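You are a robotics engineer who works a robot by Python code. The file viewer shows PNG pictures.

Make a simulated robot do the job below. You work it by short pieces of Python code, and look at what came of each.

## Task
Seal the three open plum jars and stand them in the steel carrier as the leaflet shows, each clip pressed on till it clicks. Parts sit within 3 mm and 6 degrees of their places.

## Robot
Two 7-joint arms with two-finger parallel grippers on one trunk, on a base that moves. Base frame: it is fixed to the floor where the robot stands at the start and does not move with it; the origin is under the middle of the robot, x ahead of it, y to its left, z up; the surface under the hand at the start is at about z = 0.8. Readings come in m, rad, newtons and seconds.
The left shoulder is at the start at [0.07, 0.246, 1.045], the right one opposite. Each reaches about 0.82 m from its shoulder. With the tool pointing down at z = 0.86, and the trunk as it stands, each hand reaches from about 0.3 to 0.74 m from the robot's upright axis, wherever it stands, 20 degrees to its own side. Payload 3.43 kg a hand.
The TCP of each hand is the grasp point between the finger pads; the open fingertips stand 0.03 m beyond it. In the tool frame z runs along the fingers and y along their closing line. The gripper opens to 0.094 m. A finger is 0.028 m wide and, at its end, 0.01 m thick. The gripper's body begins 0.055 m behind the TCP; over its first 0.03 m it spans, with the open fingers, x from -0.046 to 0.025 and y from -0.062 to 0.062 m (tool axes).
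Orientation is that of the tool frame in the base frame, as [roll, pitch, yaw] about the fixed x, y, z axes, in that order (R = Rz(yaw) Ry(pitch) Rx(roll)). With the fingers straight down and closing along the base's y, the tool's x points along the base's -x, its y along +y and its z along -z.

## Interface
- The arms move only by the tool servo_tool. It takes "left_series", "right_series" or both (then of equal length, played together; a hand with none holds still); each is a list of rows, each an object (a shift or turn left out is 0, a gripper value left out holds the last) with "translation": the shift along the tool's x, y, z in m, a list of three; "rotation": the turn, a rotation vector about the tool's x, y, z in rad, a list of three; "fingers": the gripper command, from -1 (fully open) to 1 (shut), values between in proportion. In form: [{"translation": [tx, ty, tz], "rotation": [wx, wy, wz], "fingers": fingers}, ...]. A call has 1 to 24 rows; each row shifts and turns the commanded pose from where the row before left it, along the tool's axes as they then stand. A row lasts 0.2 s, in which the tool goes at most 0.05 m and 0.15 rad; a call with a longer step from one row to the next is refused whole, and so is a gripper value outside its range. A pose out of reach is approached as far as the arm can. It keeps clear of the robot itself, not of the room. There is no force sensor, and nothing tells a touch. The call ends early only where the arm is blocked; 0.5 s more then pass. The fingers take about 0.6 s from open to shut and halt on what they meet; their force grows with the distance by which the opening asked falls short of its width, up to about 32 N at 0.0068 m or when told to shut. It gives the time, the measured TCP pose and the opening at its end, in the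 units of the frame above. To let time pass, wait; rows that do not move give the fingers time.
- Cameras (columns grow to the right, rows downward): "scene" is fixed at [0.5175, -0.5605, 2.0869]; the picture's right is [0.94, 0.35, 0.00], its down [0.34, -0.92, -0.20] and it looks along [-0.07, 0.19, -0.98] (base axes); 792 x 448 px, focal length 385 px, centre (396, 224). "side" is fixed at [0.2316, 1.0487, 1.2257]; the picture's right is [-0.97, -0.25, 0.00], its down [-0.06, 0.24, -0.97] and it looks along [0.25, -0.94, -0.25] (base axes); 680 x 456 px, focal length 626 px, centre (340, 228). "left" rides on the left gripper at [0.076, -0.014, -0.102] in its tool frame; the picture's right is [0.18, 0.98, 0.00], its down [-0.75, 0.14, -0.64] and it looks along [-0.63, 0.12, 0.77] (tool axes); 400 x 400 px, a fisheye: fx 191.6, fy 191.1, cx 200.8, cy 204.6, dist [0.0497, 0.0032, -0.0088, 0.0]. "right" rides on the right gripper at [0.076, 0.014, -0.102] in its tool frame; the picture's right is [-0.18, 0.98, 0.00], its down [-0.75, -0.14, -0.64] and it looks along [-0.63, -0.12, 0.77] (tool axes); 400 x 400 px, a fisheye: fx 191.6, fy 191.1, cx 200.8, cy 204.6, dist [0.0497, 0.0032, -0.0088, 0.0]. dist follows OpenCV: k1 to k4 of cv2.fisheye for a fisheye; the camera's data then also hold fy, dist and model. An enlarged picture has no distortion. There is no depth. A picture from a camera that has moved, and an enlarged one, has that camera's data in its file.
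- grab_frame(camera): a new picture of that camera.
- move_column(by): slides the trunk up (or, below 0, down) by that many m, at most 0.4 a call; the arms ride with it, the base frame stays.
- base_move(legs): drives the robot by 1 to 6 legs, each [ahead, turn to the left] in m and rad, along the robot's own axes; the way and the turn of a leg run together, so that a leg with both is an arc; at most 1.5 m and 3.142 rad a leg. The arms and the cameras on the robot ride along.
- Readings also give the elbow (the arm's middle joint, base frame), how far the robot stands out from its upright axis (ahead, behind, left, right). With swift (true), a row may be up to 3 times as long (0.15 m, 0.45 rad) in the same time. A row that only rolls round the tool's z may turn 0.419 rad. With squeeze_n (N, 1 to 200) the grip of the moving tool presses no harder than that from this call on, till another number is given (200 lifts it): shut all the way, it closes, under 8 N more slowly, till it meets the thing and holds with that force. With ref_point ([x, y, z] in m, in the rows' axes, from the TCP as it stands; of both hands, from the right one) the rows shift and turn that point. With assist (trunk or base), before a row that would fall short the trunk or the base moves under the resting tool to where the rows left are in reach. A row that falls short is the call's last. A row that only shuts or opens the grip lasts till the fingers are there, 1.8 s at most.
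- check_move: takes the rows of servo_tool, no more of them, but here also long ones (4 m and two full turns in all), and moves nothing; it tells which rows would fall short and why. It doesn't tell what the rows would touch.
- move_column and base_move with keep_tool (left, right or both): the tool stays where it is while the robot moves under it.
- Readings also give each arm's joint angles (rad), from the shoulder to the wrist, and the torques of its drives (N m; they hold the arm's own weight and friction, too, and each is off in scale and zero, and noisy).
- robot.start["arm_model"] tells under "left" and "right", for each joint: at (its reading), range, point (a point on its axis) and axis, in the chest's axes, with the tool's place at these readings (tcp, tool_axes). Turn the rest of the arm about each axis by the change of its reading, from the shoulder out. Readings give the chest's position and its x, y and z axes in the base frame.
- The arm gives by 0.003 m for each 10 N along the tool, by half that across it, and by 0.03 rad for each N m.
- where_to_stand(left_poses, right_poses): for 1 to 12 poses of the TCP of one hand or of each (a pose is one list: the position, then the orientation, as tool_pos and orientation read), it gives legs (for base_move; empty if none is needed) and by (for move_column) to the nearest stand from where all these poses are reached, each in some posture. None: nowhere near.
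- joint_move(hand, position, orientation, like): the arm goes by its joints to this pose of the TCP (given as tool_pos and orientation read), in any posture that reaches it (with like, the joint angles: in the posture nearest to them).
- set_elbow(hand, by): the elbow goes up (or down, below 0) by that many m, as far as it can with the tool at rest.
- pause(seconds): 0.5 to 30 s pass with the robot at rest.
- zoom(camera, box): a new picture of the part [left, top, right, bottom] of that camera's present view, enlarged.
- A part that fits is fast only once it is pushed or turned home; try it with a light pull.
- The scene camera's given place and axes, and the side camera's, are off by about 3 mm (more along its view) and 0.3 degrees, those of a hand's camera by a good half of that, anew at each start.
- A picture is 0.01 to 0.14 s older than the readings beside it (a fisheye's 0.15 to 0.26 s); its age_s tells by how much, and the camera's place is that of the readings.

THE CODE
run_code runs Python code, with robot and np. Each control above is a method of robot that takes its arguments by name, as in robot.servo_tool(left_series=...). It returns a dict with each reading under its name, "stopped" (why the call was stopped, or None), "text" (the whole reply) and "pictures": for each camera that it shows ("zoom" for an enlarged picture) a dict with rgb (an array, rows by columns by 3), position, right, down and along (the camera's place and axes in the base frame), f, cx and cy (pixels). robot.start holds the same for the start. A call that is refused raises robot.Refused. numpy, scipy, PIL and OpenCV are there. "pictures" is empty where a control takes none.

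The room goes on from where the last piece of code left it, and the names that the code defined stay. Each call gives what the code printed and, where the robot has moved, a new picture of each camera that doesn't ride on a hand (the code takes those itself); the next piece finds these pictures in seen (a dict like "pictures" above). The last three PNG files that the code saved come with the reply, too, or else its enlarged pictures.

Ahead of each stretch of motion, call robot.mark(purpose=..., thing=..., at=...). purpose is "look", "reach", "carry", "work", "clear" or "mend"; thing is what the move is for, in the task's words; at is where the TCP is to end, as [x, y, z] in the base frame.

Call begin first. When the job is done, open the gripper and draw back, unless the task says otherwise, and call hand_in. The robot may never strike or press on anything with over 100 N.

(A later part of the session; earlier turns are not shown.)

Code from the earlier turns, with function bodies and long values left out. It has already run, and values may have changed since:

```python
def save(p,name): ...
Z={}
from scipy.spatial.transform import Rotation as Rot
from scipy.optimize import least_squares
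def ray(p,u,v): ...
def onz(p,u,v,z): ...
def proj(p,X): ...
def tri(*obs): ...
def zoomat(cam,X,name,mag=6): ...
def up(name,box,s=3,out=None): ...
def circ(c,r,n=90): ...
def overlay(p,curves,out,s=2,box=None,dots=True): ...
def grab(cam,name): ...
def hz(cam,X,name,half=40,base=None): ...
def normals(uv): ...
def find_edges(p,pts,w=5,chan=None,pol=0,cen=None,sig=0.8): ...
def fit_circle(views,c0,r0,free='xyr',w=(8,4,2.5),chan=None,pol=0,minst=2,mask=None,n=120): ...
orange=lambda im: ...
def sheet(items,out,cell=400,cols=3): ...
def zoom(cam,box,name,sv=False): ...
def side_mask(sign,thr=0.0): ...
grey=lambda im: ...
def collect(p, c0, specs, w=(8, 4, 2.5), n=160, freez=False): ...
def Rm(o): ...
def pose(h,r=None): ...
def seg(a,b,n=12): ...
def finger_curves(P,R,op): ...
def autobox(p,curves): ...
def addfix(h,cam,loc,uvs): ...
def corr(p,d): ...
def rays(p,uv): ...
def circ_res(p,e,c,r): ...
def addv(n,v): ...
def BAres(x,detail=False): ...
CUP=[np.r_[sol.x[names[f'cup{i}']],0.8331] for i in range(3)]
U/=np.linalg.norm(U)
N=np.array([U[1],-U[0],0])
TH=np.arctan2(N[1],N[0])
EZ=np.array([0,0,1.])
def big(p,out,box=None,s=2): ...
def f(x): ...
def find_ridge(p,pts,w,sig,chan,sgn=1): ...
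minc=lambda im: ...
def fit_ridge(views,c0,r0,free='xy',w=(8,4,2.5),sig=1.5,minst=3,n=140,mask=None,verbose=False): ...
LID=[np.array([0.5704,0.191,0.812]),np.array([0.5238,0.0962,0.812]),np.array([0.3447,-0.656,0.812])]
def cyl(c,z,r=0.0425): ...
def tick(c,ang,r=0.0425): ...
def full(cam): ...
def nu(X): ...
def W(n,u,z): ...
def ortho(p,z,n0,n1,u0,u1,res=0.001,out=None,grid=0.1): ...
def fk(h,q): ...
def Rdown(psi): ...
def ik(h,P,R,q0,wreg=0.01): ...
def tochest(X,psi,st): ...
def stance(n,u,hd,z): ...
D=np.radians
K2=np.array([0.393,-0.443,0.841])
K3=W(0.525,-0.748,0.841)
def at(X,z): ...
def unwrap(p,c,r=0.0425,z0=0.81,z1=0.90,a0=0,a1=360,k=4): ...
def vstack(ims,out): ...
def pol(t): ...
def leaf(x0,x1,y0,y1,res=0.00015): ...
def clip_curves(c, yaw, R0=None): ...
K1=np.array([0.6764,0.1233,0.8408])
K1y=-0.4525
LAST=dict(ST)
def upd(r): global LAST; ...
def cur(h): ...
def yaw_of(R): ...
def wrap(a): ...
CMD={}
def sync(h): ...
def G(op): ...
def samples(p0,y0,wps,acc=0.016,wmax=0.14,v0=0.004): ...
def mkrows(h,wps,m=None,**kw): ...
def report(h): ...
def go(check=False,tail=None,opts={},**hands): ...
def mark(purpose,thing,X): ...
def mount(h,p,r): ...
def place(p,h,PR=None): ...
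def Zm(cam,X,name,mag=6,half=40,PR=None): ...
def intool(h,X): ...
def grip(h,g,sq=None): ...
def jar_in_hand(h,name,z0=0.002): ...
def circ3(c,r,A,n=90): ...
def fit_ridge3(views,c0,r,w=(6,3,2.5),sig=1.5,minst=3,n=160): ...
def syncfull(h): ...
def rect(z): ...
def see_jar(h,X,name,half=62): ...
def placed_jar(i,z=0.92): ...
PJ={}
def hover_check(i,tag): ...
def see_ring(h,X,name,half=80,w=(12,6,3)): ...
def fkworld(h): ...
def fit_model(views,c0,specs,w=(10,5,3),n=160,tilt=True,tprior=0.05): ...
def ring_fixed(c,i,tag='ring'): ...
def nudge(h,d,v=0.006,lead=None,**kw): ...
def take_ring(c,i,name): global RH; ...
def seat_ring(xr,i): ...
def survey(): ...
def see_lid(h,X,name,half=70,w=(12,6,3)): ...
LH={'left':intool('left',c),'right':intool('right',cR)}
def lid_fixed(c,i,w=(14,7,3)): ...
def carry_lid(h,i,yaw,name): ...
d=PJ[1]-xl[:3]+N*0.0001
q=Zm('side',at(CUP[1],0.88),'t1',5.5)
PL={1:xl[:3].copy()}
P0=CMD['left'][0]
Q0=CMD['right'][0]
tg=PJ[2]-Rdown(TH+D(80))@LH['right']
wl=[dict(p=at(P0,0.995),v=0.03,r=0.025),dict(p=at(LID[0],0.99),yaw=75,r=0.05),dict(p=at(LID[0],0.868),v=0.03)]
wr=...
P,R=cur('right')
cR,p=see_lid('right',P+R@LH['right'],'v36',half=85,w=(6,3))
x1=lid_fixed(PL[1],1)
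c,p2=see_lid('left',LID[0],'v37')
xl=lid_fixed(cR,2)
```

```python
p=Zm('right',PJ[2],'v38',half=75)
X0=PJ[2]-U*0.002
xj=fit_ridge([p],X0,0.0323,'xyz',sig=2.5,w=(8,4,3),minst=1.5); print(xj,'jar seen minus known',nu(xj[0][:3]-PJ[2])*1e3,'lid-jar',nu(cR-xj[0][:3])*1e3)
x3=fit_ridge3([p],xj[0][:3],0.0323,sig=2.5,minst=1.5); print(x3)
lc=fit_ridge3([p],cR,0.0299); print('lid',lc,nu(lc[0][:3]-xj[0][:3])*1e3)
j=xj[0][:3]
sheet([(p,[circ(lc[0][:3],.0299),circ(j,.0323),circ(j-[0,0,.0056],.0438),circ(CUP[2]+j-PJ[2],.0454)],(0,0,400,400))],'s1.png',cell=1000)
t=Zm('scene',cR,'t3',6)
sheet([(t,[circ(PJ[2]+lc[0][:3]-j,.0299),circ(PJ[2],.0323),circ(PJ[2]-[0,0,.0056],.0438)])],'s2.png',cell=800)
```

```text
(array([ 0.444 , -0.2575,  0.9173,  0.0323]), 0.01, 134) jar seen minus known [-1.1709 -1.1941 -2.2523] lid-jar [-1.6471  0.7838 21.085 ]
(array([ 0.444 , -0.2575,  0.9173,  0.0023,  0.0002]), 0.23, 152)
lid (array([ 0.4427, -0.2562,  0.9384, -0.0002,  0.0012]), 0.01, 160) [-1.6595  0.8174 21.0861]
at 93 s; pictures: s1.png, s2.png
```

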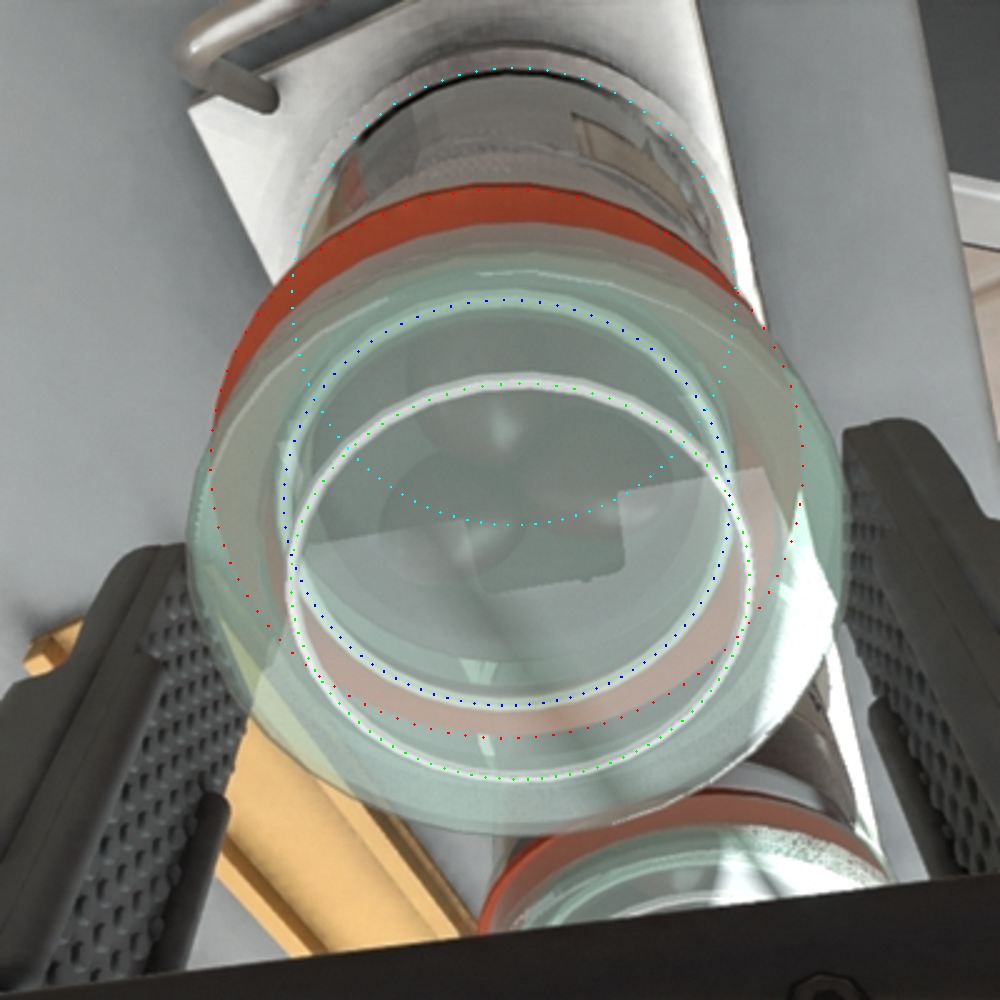

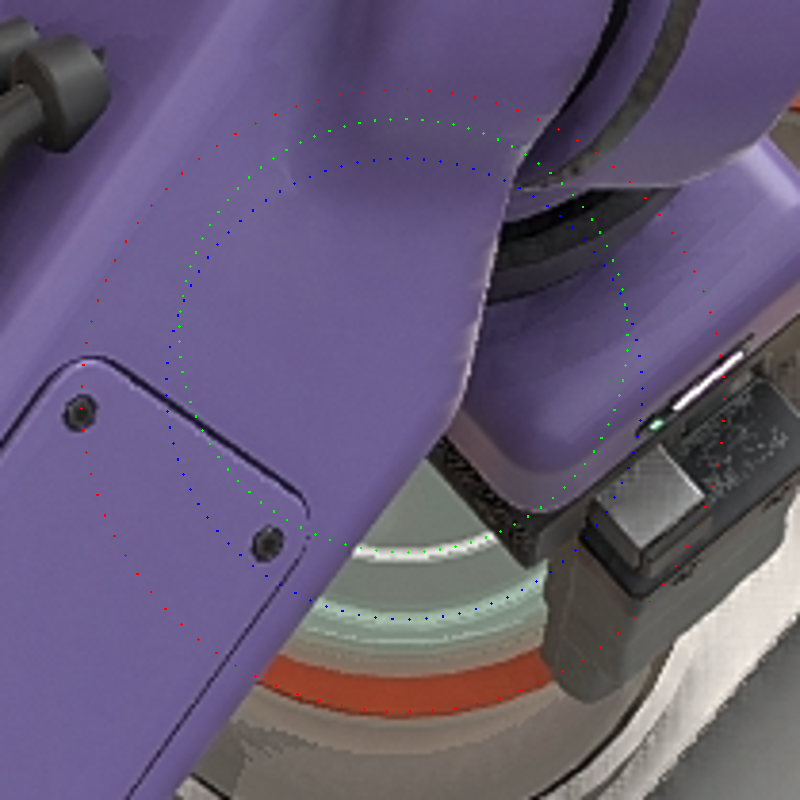

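```python
def lid_rel(h,i,jguess,name):
    P,R=cur(h); p=Zm(h,jguess,name,half=80)
    l=fit_ridge([p],P+R@LH[h],0.0299,'xyz',sig=1.5,w=(5,3))[0][:3]
    xj=fit_ridge([p],jguess,0.0323,'xyz',sig=2.5,w=(7,4,3),minst=1.5); j=xj[0][:3]
    print('lid-jar',nu(l-j)*1e3,xj[1:],'lid in tool',intool(h,l)*1e3)
    sheet([(p,[circ(l,.0299),circ(j,.0323),circ(j-[0,0,.0056],.0438)],(0,0,400,400))],'s1.png',cell=800)
    return l,j
nudge('right',N*0.0015-U*0.0006-EZ*0.0055,v=0.004,lead=0.4)
l,j=lid_rel('right',2,j,'v39')
```

```text
right nu [ 0.5055 -0.0935  0.9542] yaw 80.06 err mm [ 1.1  1.  -0.1] rot [ 0.0038 -0.0014 -0.001 ] open 0.0857 q [ 1.63  0.9   1.84  2.24 -0.53 -2.24  1.03] t 94.0
lid-jar [ 0.5831 -0.3046 14.2226] (0.23, 130) lid in tool [ 0.7237  0.0944 21.4187]
at 94 s; pictures: scene, side, s1.png
```

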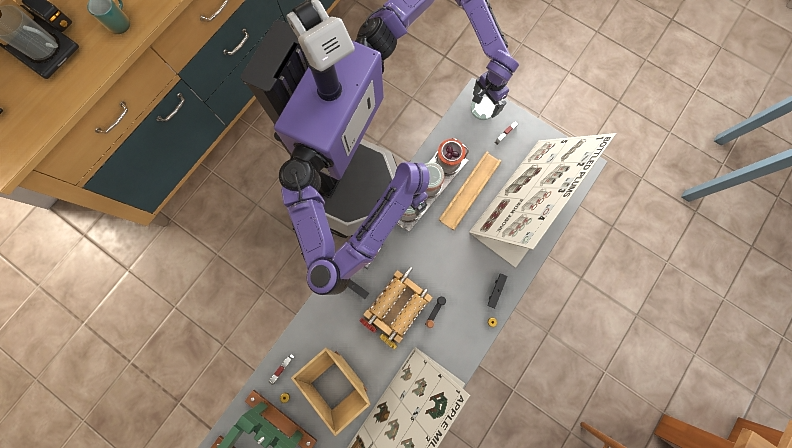

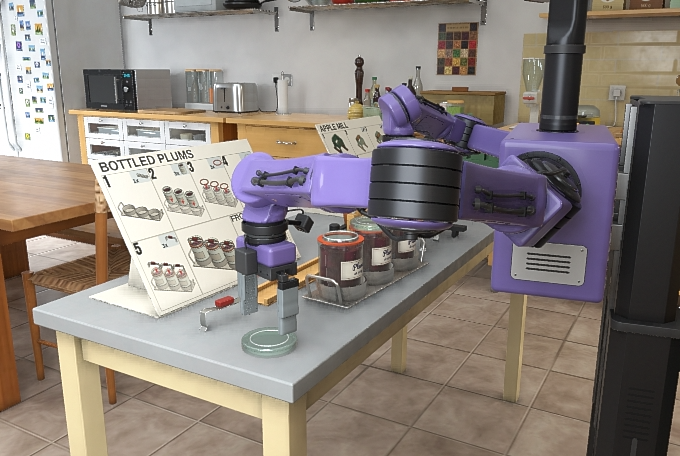

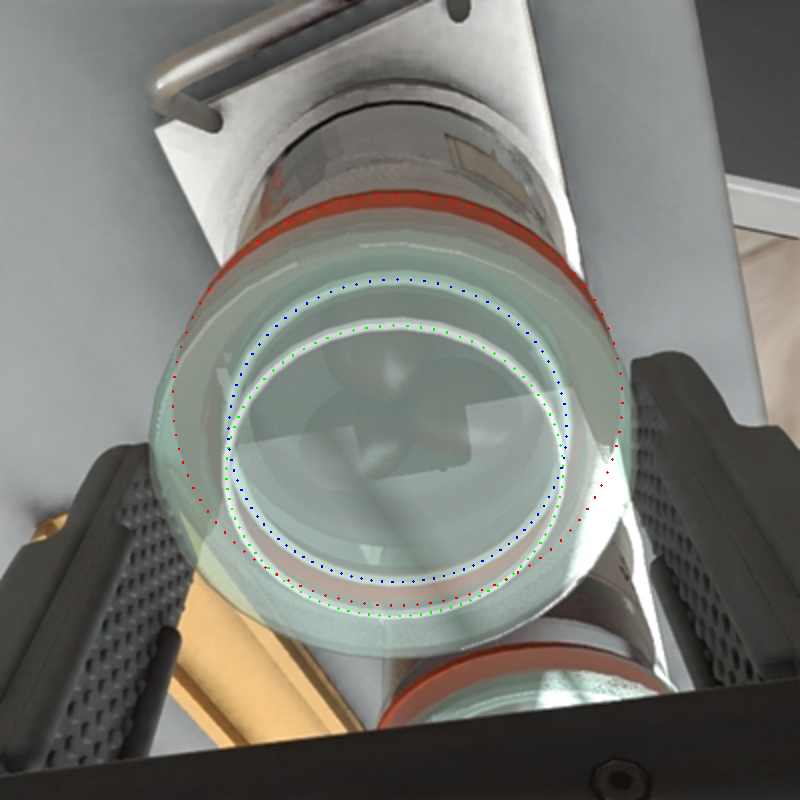

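```python
nudge('right',-N*0.0005+U*0.0002-EZ*0.0093,v=0.004,lead=0.2); print(LAST['right_joint torques'])
l,j=lid_rel('right',2,j,'v40')
# predict the arm's posture along a path (least-norm steps), to check elbow room later
def predict(h,q,poses):
    C=np.array(LAST['chest axes']).T; c0=np.array(LAST['chest position']); q=np.array(q,float); out=[]
    for P,R in poses:
        Pt,Rt=C.T@(P-c0),C.T@R
        for it in range(8):
            p,r,pts,ax=fk(h,q); e=np.r_[Pt-p,Rot.from_matrix(Rt@r.T).as_rotvec()]
            J=np.r_[np.cross(ax,p-pts).T,ax.T]; dq=np.linalg.pinv(J)@e; q=q+dq*min(1,0.05/max(1e-9,abs(dq).max()))
        out.append((q.copy(),nu(c0+C@fk(h,q)[2][3])))
    return out
qs=[2.27,2.15,1.07,2.04,-1.,-2.32,0.01]
save_cmd=CMD['right']; CMD['right']=(W(0.5436,-0.5039,0.8346),Rdown(TH+D(60)))
print('model',predict('right',qs,mkrows('right',wr,m=60)[1])[-1],' actual [1.66 0.9 1.83 2.24 -0.52 -2.24 1.03]'); CMD['right']=save_cmd
```

```text
right nu [ 0.5048 -0.0939  0.9476] yaw 80.12 err mm [-0.2 -0.6  2.7] rot [0.0021 0.0018 0.001 ] open 0.0857 q [ 1.62  0.9   1.84  2.25 -0.56 -2.23  1.02] t 94.9
[9.86, -0.83, 4.81, 0.05, 0.03, 0.19, 0.1]
lid-jar [-0.0011  0.073   4.8966] (0.42, 113) lid in tool [ 0.6758  0.0736 21.3845]
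model (array([ 1.6789,  0.8891,  1.8111,  2.2319, -0.5179, -2.2298,  1.03  ]), array([ 0.4966, -0.4202,  1.0727]))  actual [1.66 0.9 1.83 2.24 -0.52 -2.24 1.03]
at 95 s; pictures: scene, side, s1.png
```

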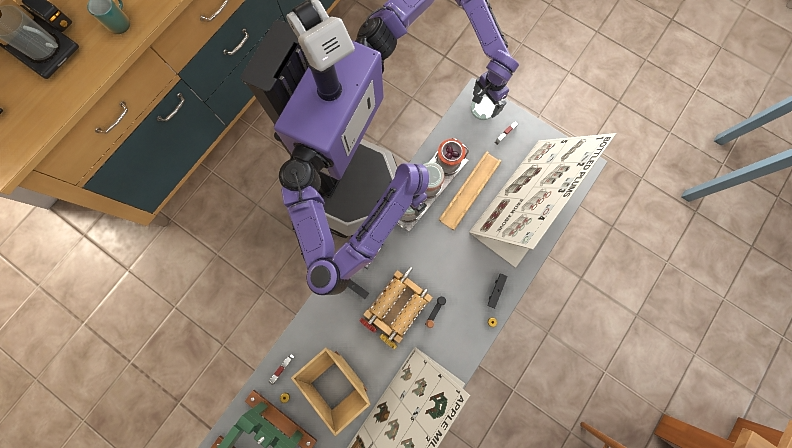

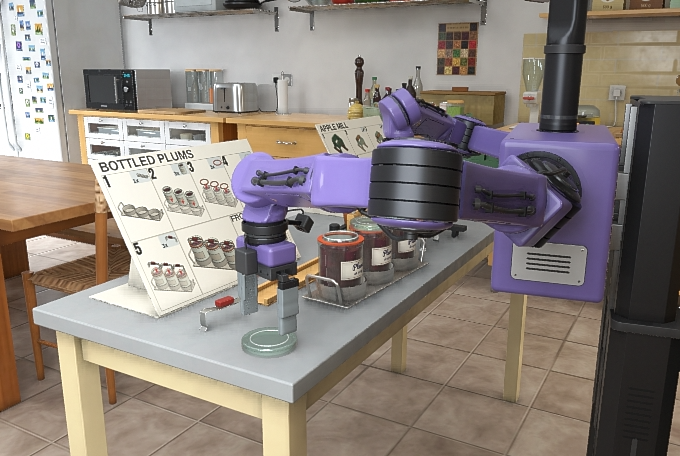

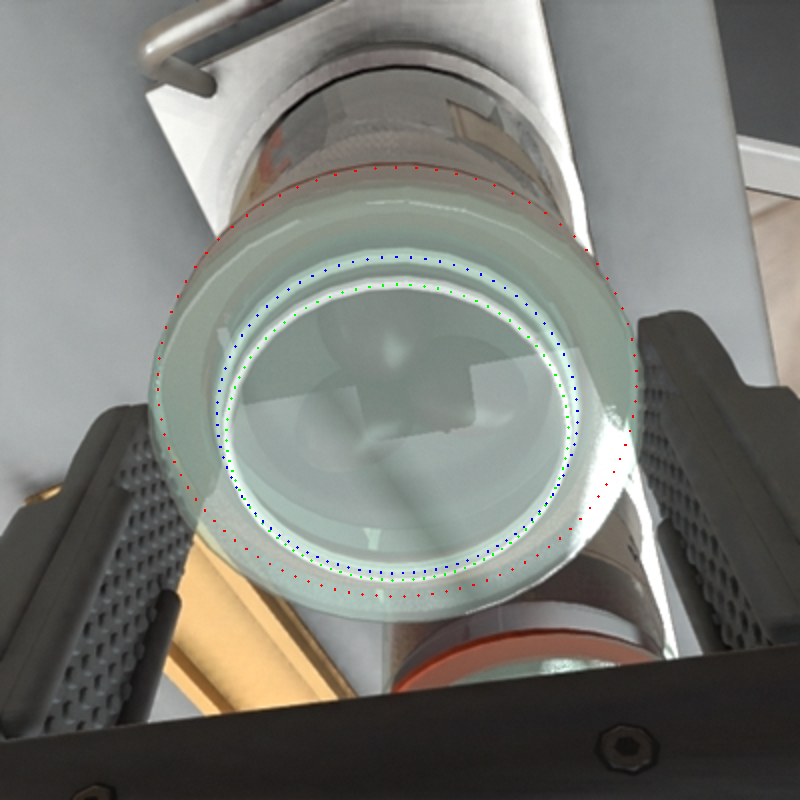

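```python
from scipy.spatial import ConvexHull
red=lambda im: im[...,0]-0.5*(im[...,1]+im[...,2])
KL,KW,KH,KR=0.0160,0.0080,0.009,0.0015
def knob_cloud():
    pts=[]; dirs=np.array([[np.cos(a)*np.cos(e),np.sin(a)*np.cos(e),np.sin(e)] for a in np.linspace(0,2*np.pi,16,endpoint=False) for e in np.linspace(-np.pi/2,np.pi/2,7)])
    for a in(-1,1):
        for b in(-1,1):
            for z in(-KR,-KH+KR): pts.append(np.array([a*(KW-KR),b*(KL-KR),z])+KR*dirs)
    return np.concatenate(pts)
KC=knob_cloud()
def Rclip(x): return Rot.from_rotvec([x[4],x[5],0]).as_matrix()@Rot.from_euler('z',x[3]).as_matrix()
def band_lines():
    L=[]
    for sn in(-1,1):
        for su in(-1,1):
            L.append(seg([sn*0.0072,su*0.020,0.8301-0.8408],[sn*0.0072,su*0.039,0.8332-0.8408],14))
            L.append(seg([sn*0.0072,su*0.0464,0.8295-0.8408],[sn*0.0072,su*0.0462,0.811-0.8408],12))
    return L
def fit_clip(views,x0,free=(0,1,3),w=(10,5,3),band=False,minst=5):
    x=np.array(x0,float); free=list(free)
    for ww in w:
        E=[]
        for p in views:
            Wd=x[:3]+KC@Rclip(x).T; uv=proj(p,Wd); hv=ConvexHull(uv).vertices; loc=[]
            for a,b in zip(hv,np.roll(hv,-1)):
                n=max(1,int(np.linalg.norm(uv[a]-uv[b])/2.5)); loc+=list(np.linspace(KC[a],KC[b],n,endpoint=False))
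            loc=np.array(loc); e,nn,st,ok=find_edges(p,x[:3]+loc@Rclip(x).T,ww,red,-1,cen=x[:3]-[0,0,KH/2]); E.append((p,loc,e,nn,ok&(st>minst)))
        def res(y):
            xx=x.copy(); xx[free]=y; A=Rclip(xx)
            return np.concatenate([((proj(p,xx[:3]+loc@A.T)-e)*nn).sum(1)[ok] for p,loc,e,nn,ok in E])
        s=least_squares(res,x[free],loss='cauchy',f_scale=0.6,x_scale=np.array([.001]*3+[.03]*3)[free]); x[free]=s.x
    return x,round(float(np.median(abs(s.fun))),2),len(s.fun)
def cc_(x): return clip_curves(x[:3],0,Rclip(x))
items=[];KX={}
for nm,g,yw in(('K1',K1,K1y),('K2',K2,TH+.07),('K3',K3+N*.004+U*.004,TH+.02)):
    t=Zm('scene',g,nm+'t',6); x,m,n=fit_clip([t],[g[0],g[1],0.8408,yw,0,0],w=(14,7,3)); KX[nm]=x; print(nm,nu(x[:3]),np.degrees(x[3]-TH),m,n); items.append((t,cc_(x)))
sheet(items,'s1.png',cell=560)
a=Zm('scene',W(.56,-.76,.84),'t2',4.5)
print('hopper corner',nu(onz(a,434,204,0.905)),nu(onz(a,590,69,0.905)),'frame',nu(onz(a,215,376,0.985)))
q=LAST['right_joint angles']; sync('right'); P0=CMD['right'][0]; sv=CMD['right']
for nm,w in(('K2',[dict(p=at(P0,.995)),dict(p=at(K2,.99),yaw=94),dict(p=at(K2,.86))]),('c2',[dict(p=at(K2,1.0)),dict(p=at(CUP[1],1.0),yaw=90),dict(p=at(CUP[1],.96))]),('K3',[dict(p=at(CUP[1],1.0)),dict(p=at(K3,1.0),yaw=92),dict(p=at(K3,.86))]),('c3',[dict(p=at(K3,1.0)),dict(p=at(CUP[2],1.0),yaw=90),dict(p=at(CUP[2],.96))])):
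    ps=mkrows('right',w,m=50)[1]; o=predict('right',q,ps); q=o[-1][0]; CMD['right']=ps[-1]
    print(nm,q.round(2),'elbow',o[-1][1].round(3),'min elbow z',min(e[2] for _,e in o).round(3),'q range',np.min([a for a,_ in o],0).round(2),np.max([a for a,_ in o],0).round(2))
CMD['right']=sv
```

```text
K1 [0.597  0.3409 0.8408] -4.64861293355375 0.96 74
K2 [ 0.5186 -0.2883  0.8408] 6.903614082928911 0.16 23
K3 [ 0.5295 -0.744   0.8408] 5.016874565129845 0.86 88
hopper corner [ 0.5764 -0.7144  0.905 ] [ 0.5979 -0.5888  0.905 ] frame [ 0.5493 -0.842   0.985 ]
K2 [ 1.48  1.7   1.68  2.45 -0.93 -1.92 -0.01] elbow [ 0.314 -0.554  1.047] min elbow z 1.047 q range [ 1.48  0.88  1.68  2.21 -0.93 -2.46 -0.01] [ 1.75  1.7   1.96  2.45 -0.26 -1.92  1.06]
c2 [ 1.63  0.49  1.82  1.97 -0.59 -2.27  1.01] elbow [ 0.536 -0.31   1.068] min elbow z 1.047 q range [ 1.49  0.48  1.68  1.94 -0.92 -2.51 -0.01] [ 1.74  1.7   1.99  2.45 -0.2  -1.92  1.02]
K3 [ 2.71  2.04  1.16  1.18 -0.16 -3.72 -0.13] elbow [ 0.284 -0.541  0.942] min elbow z 0.942 q range [ 1.64  0.48  1.16  1.09 -0.58 -3.72 -0.47] [ 2.71  2.04  1.99  2.34 -0.16 -2.27  1.02]
c3 [ 1.56  0.87  1.93  2.24 -0.48 -2.34  0.95] elbow [ 0.501 -0.415  1.053] min elbow z 0.943 q range [ 1.56  0.86  1.16  1.09 -0.48 -3.72 -0.48] [ 2.71  2.04  2.03  2.34 -0.16 -2.34  0.97]
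at 95 s; pictures: s1.png
```

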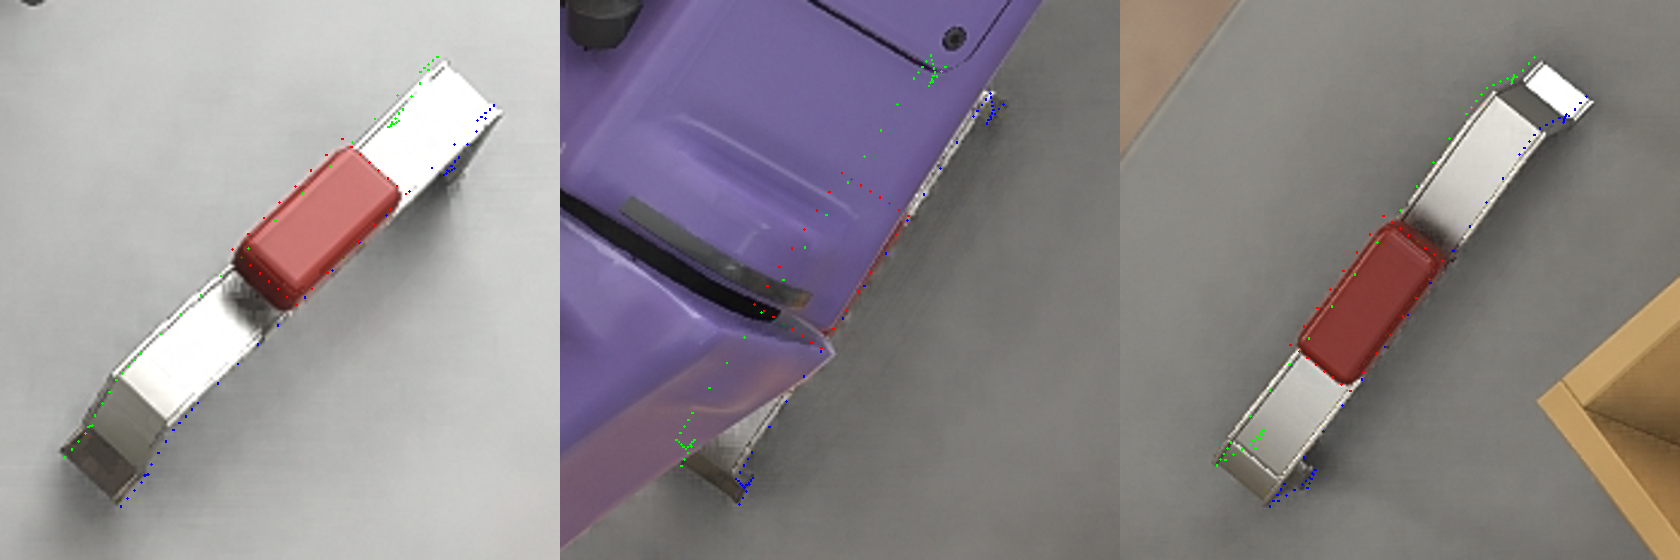

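```python
best=[]
x1=np.array([0.6764,0.1233,0.8408,-0.4525,0,0])
def setknob(a):
    global KL,KW,KH,KR,KC
    KL,KW,KH,KR=a; KC=knob_cloud()
from scipy.optimize import minimize
def kcost(a,ret=False):
    setknob(a[:4]); x=x1.copy(); x[:3]+=a[4:7]; out=[]
    for p in(Z['k1s'],Z['k1l'],Z['K1t']):
        Wd=x[:3]+KC@Rclip(x).T; uv=proj(p,Wd); eq=ConvexHull(uv).equations
        e=KE[id(p)]; out.append((e@eq[:,:2].T+eq[:,2]).max(1))
    return np.concatenate(out)
KE={}
for p in(Z['k1s'],Z['k1l'],Z['K1t']):
    Wd=x1[:3]+KC@Rclip(x1).T; uv=proj(p,Wd); hv=ConvexHull(uv).vertices; loc=[]
    for a,b in zip(hv,np.roll(hv,-1)):
        n=max(1,int(np.linalg.norm(uv[a]-uv[b])/2.5)); loc+=list(np.linspace(Wd[a],Wd[b],n,endpoint=False))
    e,nn,st,ok=find_edges(p,np.array(loc),6,red,-1,cen=x1[:3]-[0,0,.004]); KE[id(p)]=e[ok&(st>6)]
s=least_squares(kcost,[.016,.0075,.008,.0015,0,0,0],loss='cauchy',f_scale=0.6,x_scale=.001,diff_step=None); print(s.x,np.median(abs(s.fun)))
setknob(s.x[:4])
for nm,views,g in(('K1',[Z['K1t'],Z['k1s']],x1),('K2',[Z['k2r']],np.r_[K2[:2],0.8408,TH+.07,0,0]),('K3',[Z['K3t']],KX['K3'])):
    x,m,n=fit_clip(views,g,w=(8,4,3)); KX[nm]=x; print(nm,nu(x[:3]),np.degrees(x[3]-TH),m,n)
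mark('clear','second glass lid',at(CUP[2],0.99))
grip('right',-1)
sync('right');sync('left'); P0=CMD['right'][0]; y2=np.degrees(KX['K2'][3]-TH)
wr=[dict(p=at(P0,0.995),v=0.03,r=0.025),dict(p=at(KX['K2'],0.99),yaw=y2,r=0.04,g=G(0.048)),dict(p=at(KX['K2'],0.90),v=0.03)]
wl=[dict(p=at(c,c[2]+0.045),yaw=75,v=0.012,r=0.005),dict(p=at(c,c[2]+0.0215),v=0.012)]
go(check=True,right=wr,left=wl)
```

```text
[0.0157 0.0077 0.0099 0.0025 0.0002 0.     0.0013] 0.21320629505142374
K1 [0.597  0.3415 0.8408] -5.919819334154623 0.24 93
K2 [ 0.5199 -0.2873  0.8408] 6.187544755456113 0.25 67
K3 [ 0.5295 -0.7443  0.8408] 3.2429007464647874 0.22 82
right nu [ 0.5055 -0.0943  0.946 ] yaw 80.12 err mm [ 0.8 -0.4 -1.6] rot [0.0012 0.     0.    ] open 0.094 q [ 1.61  0.9   1.83  2.25 -0.57 -2.23  1.02] t 95.6
15 rows
every row is in reach
at 96 s; pictures: scene, side
```

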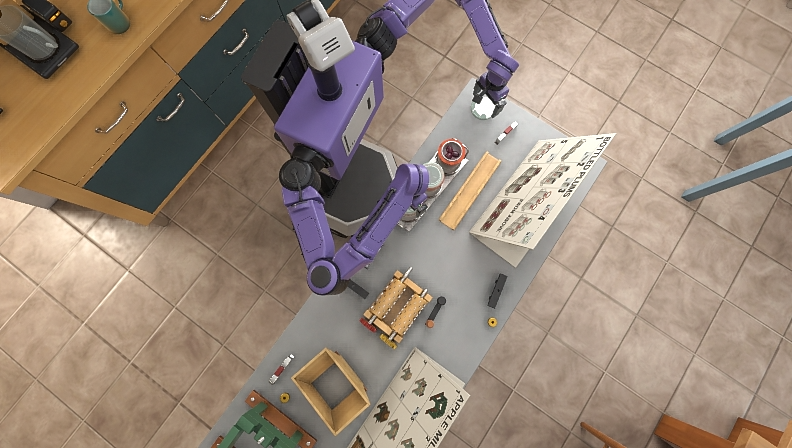

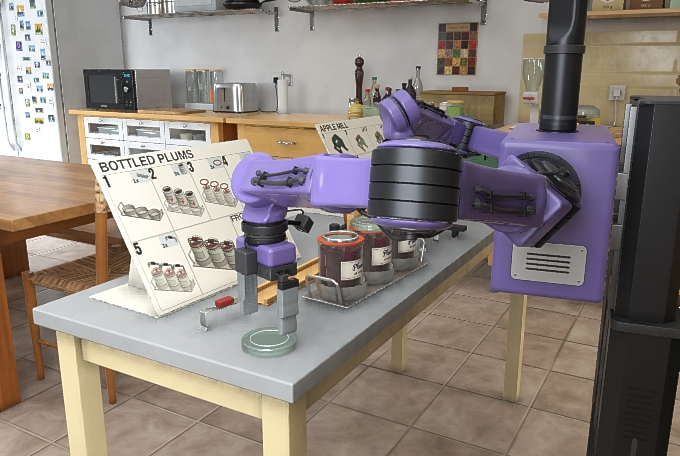

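```python
KC=KC+[0,0,0.0013]
c,p2=see_lid('left',LID[0],'v41')
sync('left')
wl=[dict(p=at(c,c[2]+0.045),yaw=75,v=0.012,r=0.005),dict(p=at(c,c[2]+0.0215),v=0.012)]
mark('reach','third glass lid',at(LID[0],0.833))
r=go(right=wr,left=wl)
c,p=see_lid('left',c,'v42',half=85); t=intool('left',c)
if abs(t[0])<0.0025 and abs(t[1])<0.0025 and 0.018<t[2]<0.0245:
    grip('left',1,14); c,p=see_lid('left',c,'v43',half=85); LH['left']=intool('left',c)
    xl=carry_lid('left',0,90,'third glass lid')
```

```text
lid seen [-0.512   0.0195  0.7725] (0.23, 118) in tool [ 0.2255  2.2943 55.9291]
right nu [ 0.5197 -0.2863  0.9024] yaw 6.19 err mm [-0.2  1.   2.4] rot [ 0.0047 -0.0001  0.0001] open 0.0483 q [ 1.86  1.68  1.46  2.43 -0.73 -2.11  1.62] t 99.0
left nu [0.4734 0.3695 0.8333] yaw 74.85 err mm [-0.6 -0.2 -1. ] rot [-0.0005  0.0011 -0.0027] open 0.0939 q [ 2.17  1.2   0.83  2.01  1.22  1.59 -1.84] t 99.0
lid seen [-0.6154  0.2841 -1.3723] (0.24, 120) in tool [-0.4796  0.1352 21.8994]
left nu [0.4735 0.3695 0.8331] yaw 74.85 err mm [-0.5 -0.2 -1.2] rot [-0.0005  0.0011 -0.0027] open 0.0867 q [ 2.17  1.2   0.84  2.01  1.22  1.59 -1.84] t 99.8
lid seen [-0.034   0.0693  0.1977] (0.24, 121) in tool [-0.4805  0.2688 21.5017]
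15 rows
every row is in reach
left nu [0.5069 0.1214 0.9608] yaw 89.86 err mm [ 0.5 -0.3  0.8] rot [ 0.0001 -0.0028 -0.0025] open 0.0866 q [ 2.17  0.56  1.26  1.93  1.52  1.72 -1.09] t 103.4
lid seen [ 0.1032  0.1668 -0.2477] (0.23, 132) in tool [-0.6473  0.1666 21.7499]
hand: lid minus jar [ 0.6104 -0.0995 19.4466]
lid fixed cams: minus jar [ 1.319  -0.3731 20.7599] z 0.9403637610032136 tilt [ 0.0019 -0.0009] 0.2 237
at 103 s; pictures: scene, side, s2.png, s1.png
```

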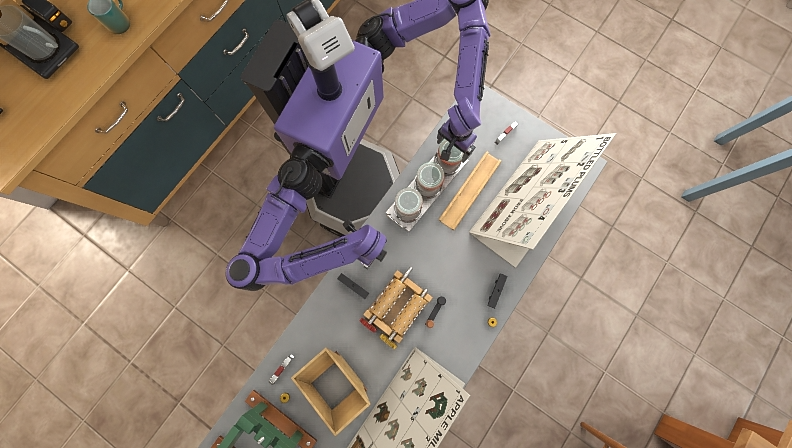

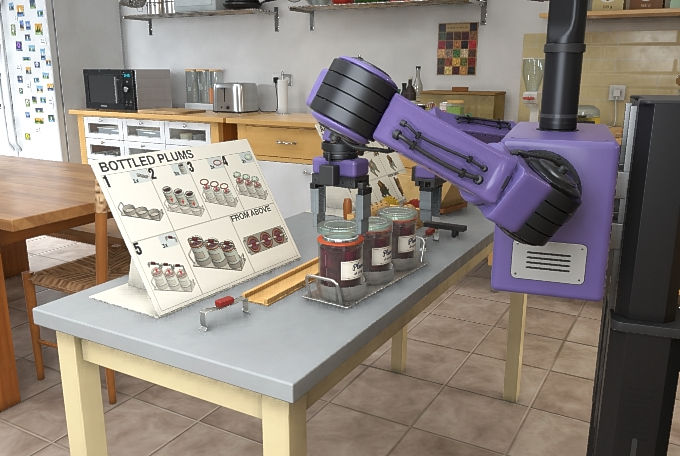

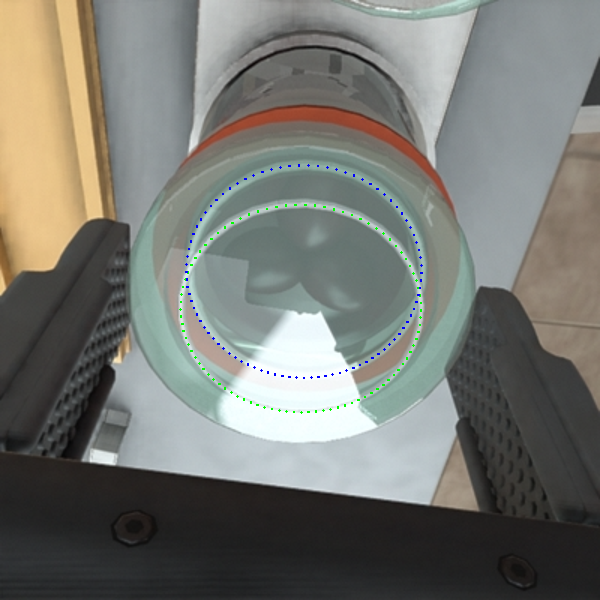

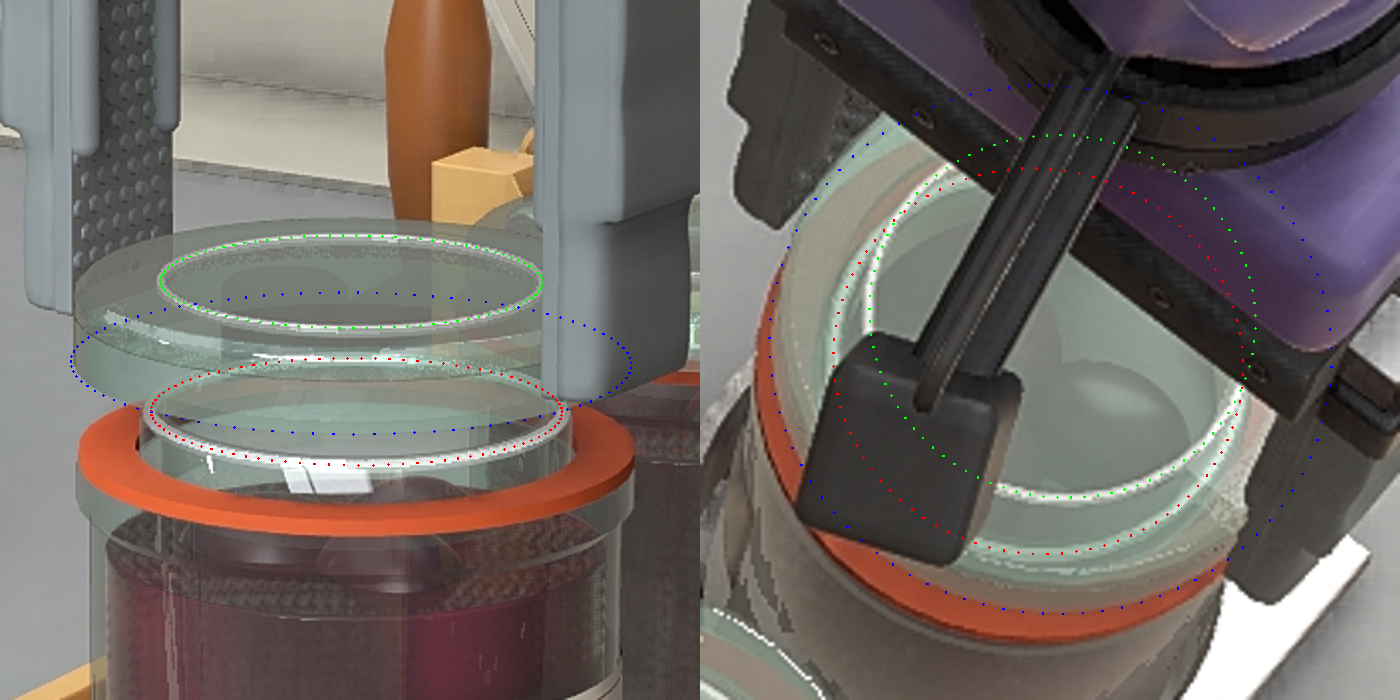

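```python
d=-N*0.0009+U*0.0002; d[2]=0.9245-xl[2]
nudge('left',d,v=0.004,lead=0.2)
xl=lid_fixed(at(PJ[0],0.927),0,w=(10,5,3)); off=nu(xl[:3]-CUP[0]); print('lid minus cup',off*1e3)
if xl[2]<0.9275 and np.hypot(*xl[3:])<0.015:
    lid_jar=nu(xl[:3]-PJ[0])
    sh=-(0.0019+0.0007-0.0003)
    mark('work','left plum jar',at(CUP[0],0.948))
    nudge('left',N*sh,v=0.0015)
    x2=lid_fixed(at(CUP[0],0.927),0,w=(12,6,3)); print('lid minus cup',nu(x2[:3]-CUP[0])*1e3)
    q=Zm('side',at(CUP[0],0.88),'t1',5)
    sheet([(q,[circ(at(CUP[0],z),.042) for z in(0.84,0.87,0.9)]+[circ(at(CUP[0],.9116),.044),circ(CUP[0],.0485)])],'s2.png',cell=900)
```

```text
left nu [0.5059 0.1216 0.9465] yaw 89.86 err mm [-0.1 -0.   1.6] rot [ 0.0007 -0.0009 -0.    ] open 0.0866 q [ 2.15  0.56  1.25  1.94  1.51  1.69 -1.07] t 104.6
lid fixed cams: minus jar [ 1.0828 -0.0541  7.2217] z 0.9268255638696027 tilt [ 0.0004 -0.0007] 0.19 239
lid minus cup [ 2.9605  0.1913 93.7256]
left nu [0.5052 0.1216 0.9475] yaw 89.97 err mm [ 1.6 -0.   1. ] rot [-0.0003 -0.0037  0.002 ] open 0.0867 q [ 2.15  0.57  1.25  1.95  1.51  1.69 -1.07] t 105.4
lid fixed cams: minus jar [0.1451 0.2807 7.1701] z 0.9267739522696006 tilt [0.0008 0.0009] 0.19 240
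lid minus cup [ 2.0228  0.5262 93.674 ]
at 105 s; pictures: scene, side, s1.png, s2.png
```

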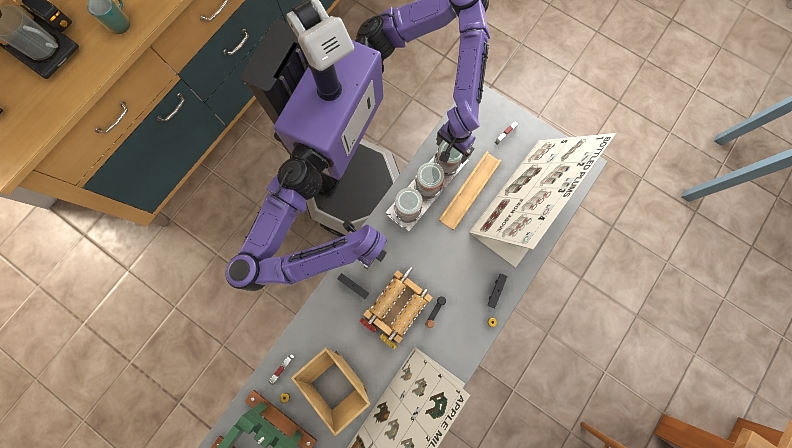

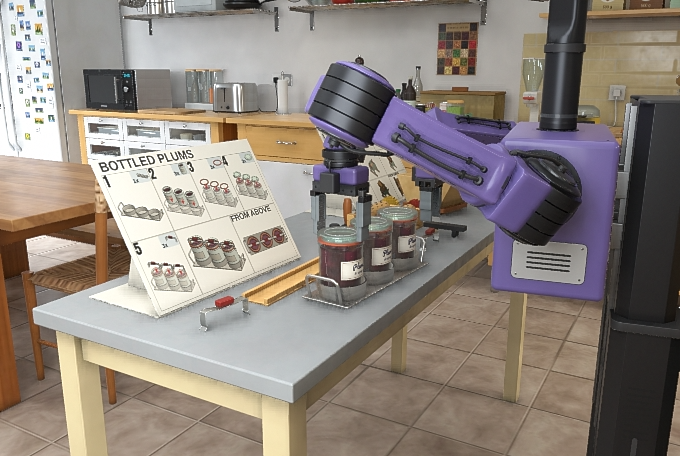

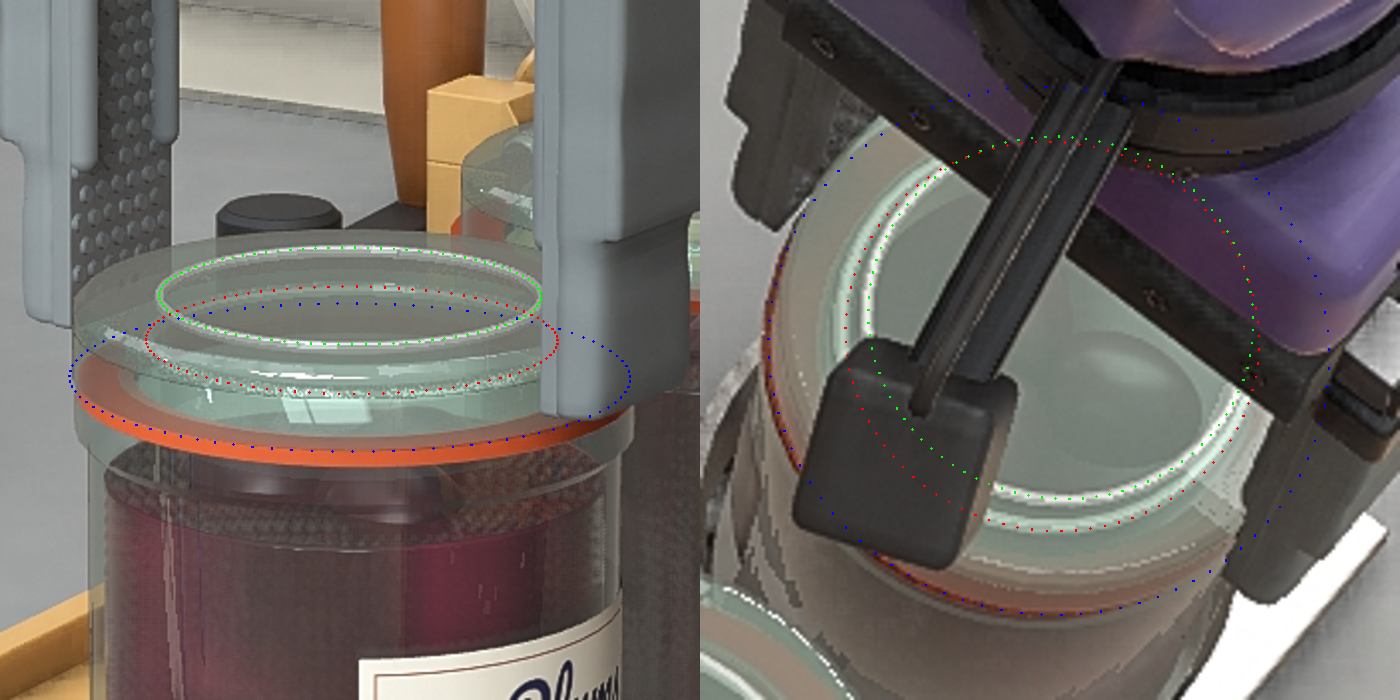

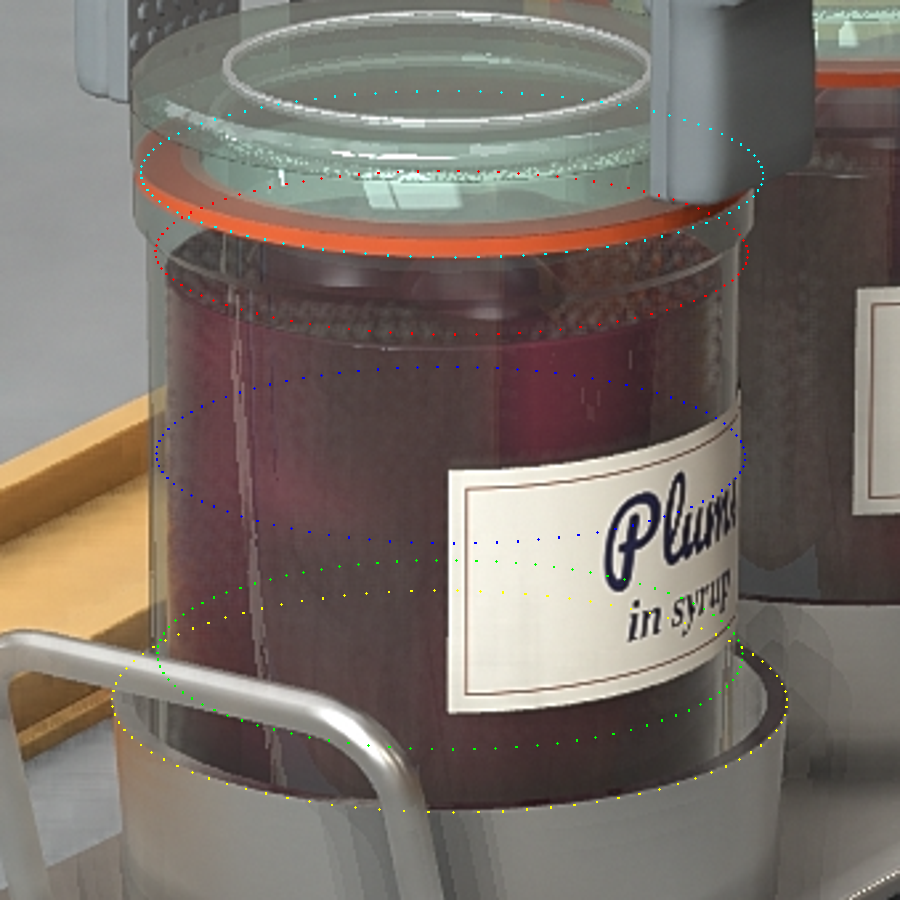

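```python
nudge('left',-N*0.0014-U*0.0003,v=0.0015)
x2=lid_fixed(at(CUP[0],0.927),0,w=(12,6,3)); print('lid minus cup',nu(x2[:3]-CUP[0])*1e3)
mark('clear','third glass lid',at(CUP[0],0.99))
grip('left',-1)
x2=lid_fixed(at(CUP[0],0.927),0,w=(12,6,3)); print('lid minus cup',nu(x2[:3]-CUP[0])*1e3); PL[0]=x2[:3]
x3=lid_fixed(at(PJ[2],0.927),2,w=(12,6,3)); print('lid 3 minus cup',nu(x3[:3]-CUP[2])*1e3); PL[2]=x3[:3]
def see_clip(h,g,name,half=70,free=(0,1,2,3),w=(12,6,3)):
    p=Zm(h,g[:3]-[0,0,0.01],name,half=half); x,m,n=fit_clip([p],g,free=free,w=w)
    print('clip seen',nu(x[:3]-g[:3])*1e3,'yaw',round(np.degrees(wrap(x[3]-TH)),1),'tilt',x[4:],m,n,'in tool',intool(h,x[:3])*1e3); return x,p
k,p=see_clip('right',KX['K2'],'v44')
sheet([(p,cc_(k),(0,0,400,400))],'s2.png',cell=900)
```

```text
left nu [0.5047 0.1225 0.9474] yaw 90.03 err mm [ 0.8  1.3 -0.1] rot [-0.0012 -0.0034  0.001 ] open 0.0867 q [ 2.15  0.57  1.25  1.96  1.51  1.69 -1.06] t 105.9
lid fixed cams: minus jar [-0.9442  0.5487  7.1748] z 0.9267785922767019 tilt [0.0005 0.0008] 0.18 241
lid minus cup [ 0.9335  0.7941 93.6786]
left nu [0.5023 0.122  0.9454] yaw 90.03 err mm [-1.5  0.8 -2.1] rot [-0.0005 -0.0015  0.001 ] open 0.0941 q [ 2.15  0.57  1.25  1.96  1.51  1.68 -1.06] t 106.5
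lid fixed cams: minus jar [-1.5959  0.3035  7.3393] z 0.92694316500753 tilt [0.0006 0.0017] 0.18 242
lid minus cup [ 0.2818  0.5489 93.8432]
lid fixed cams: minus jar [-0.1689 -0.7746  7.3248] z 0.9269239606446503 tilt [0.0005 0.0014] 0.2 320
lid 3 minus cup [ 0.9532 -1.0187 93.824 ]
clip seen [-2.181  -1.2264 -0.7142] yaw 6.0 tilt [0. 0.] 0.32 98 in tool [ 1.0807 -1.6984 59.1131]
at 107 s; pictures: scene, side, s1.png, s2.png
```

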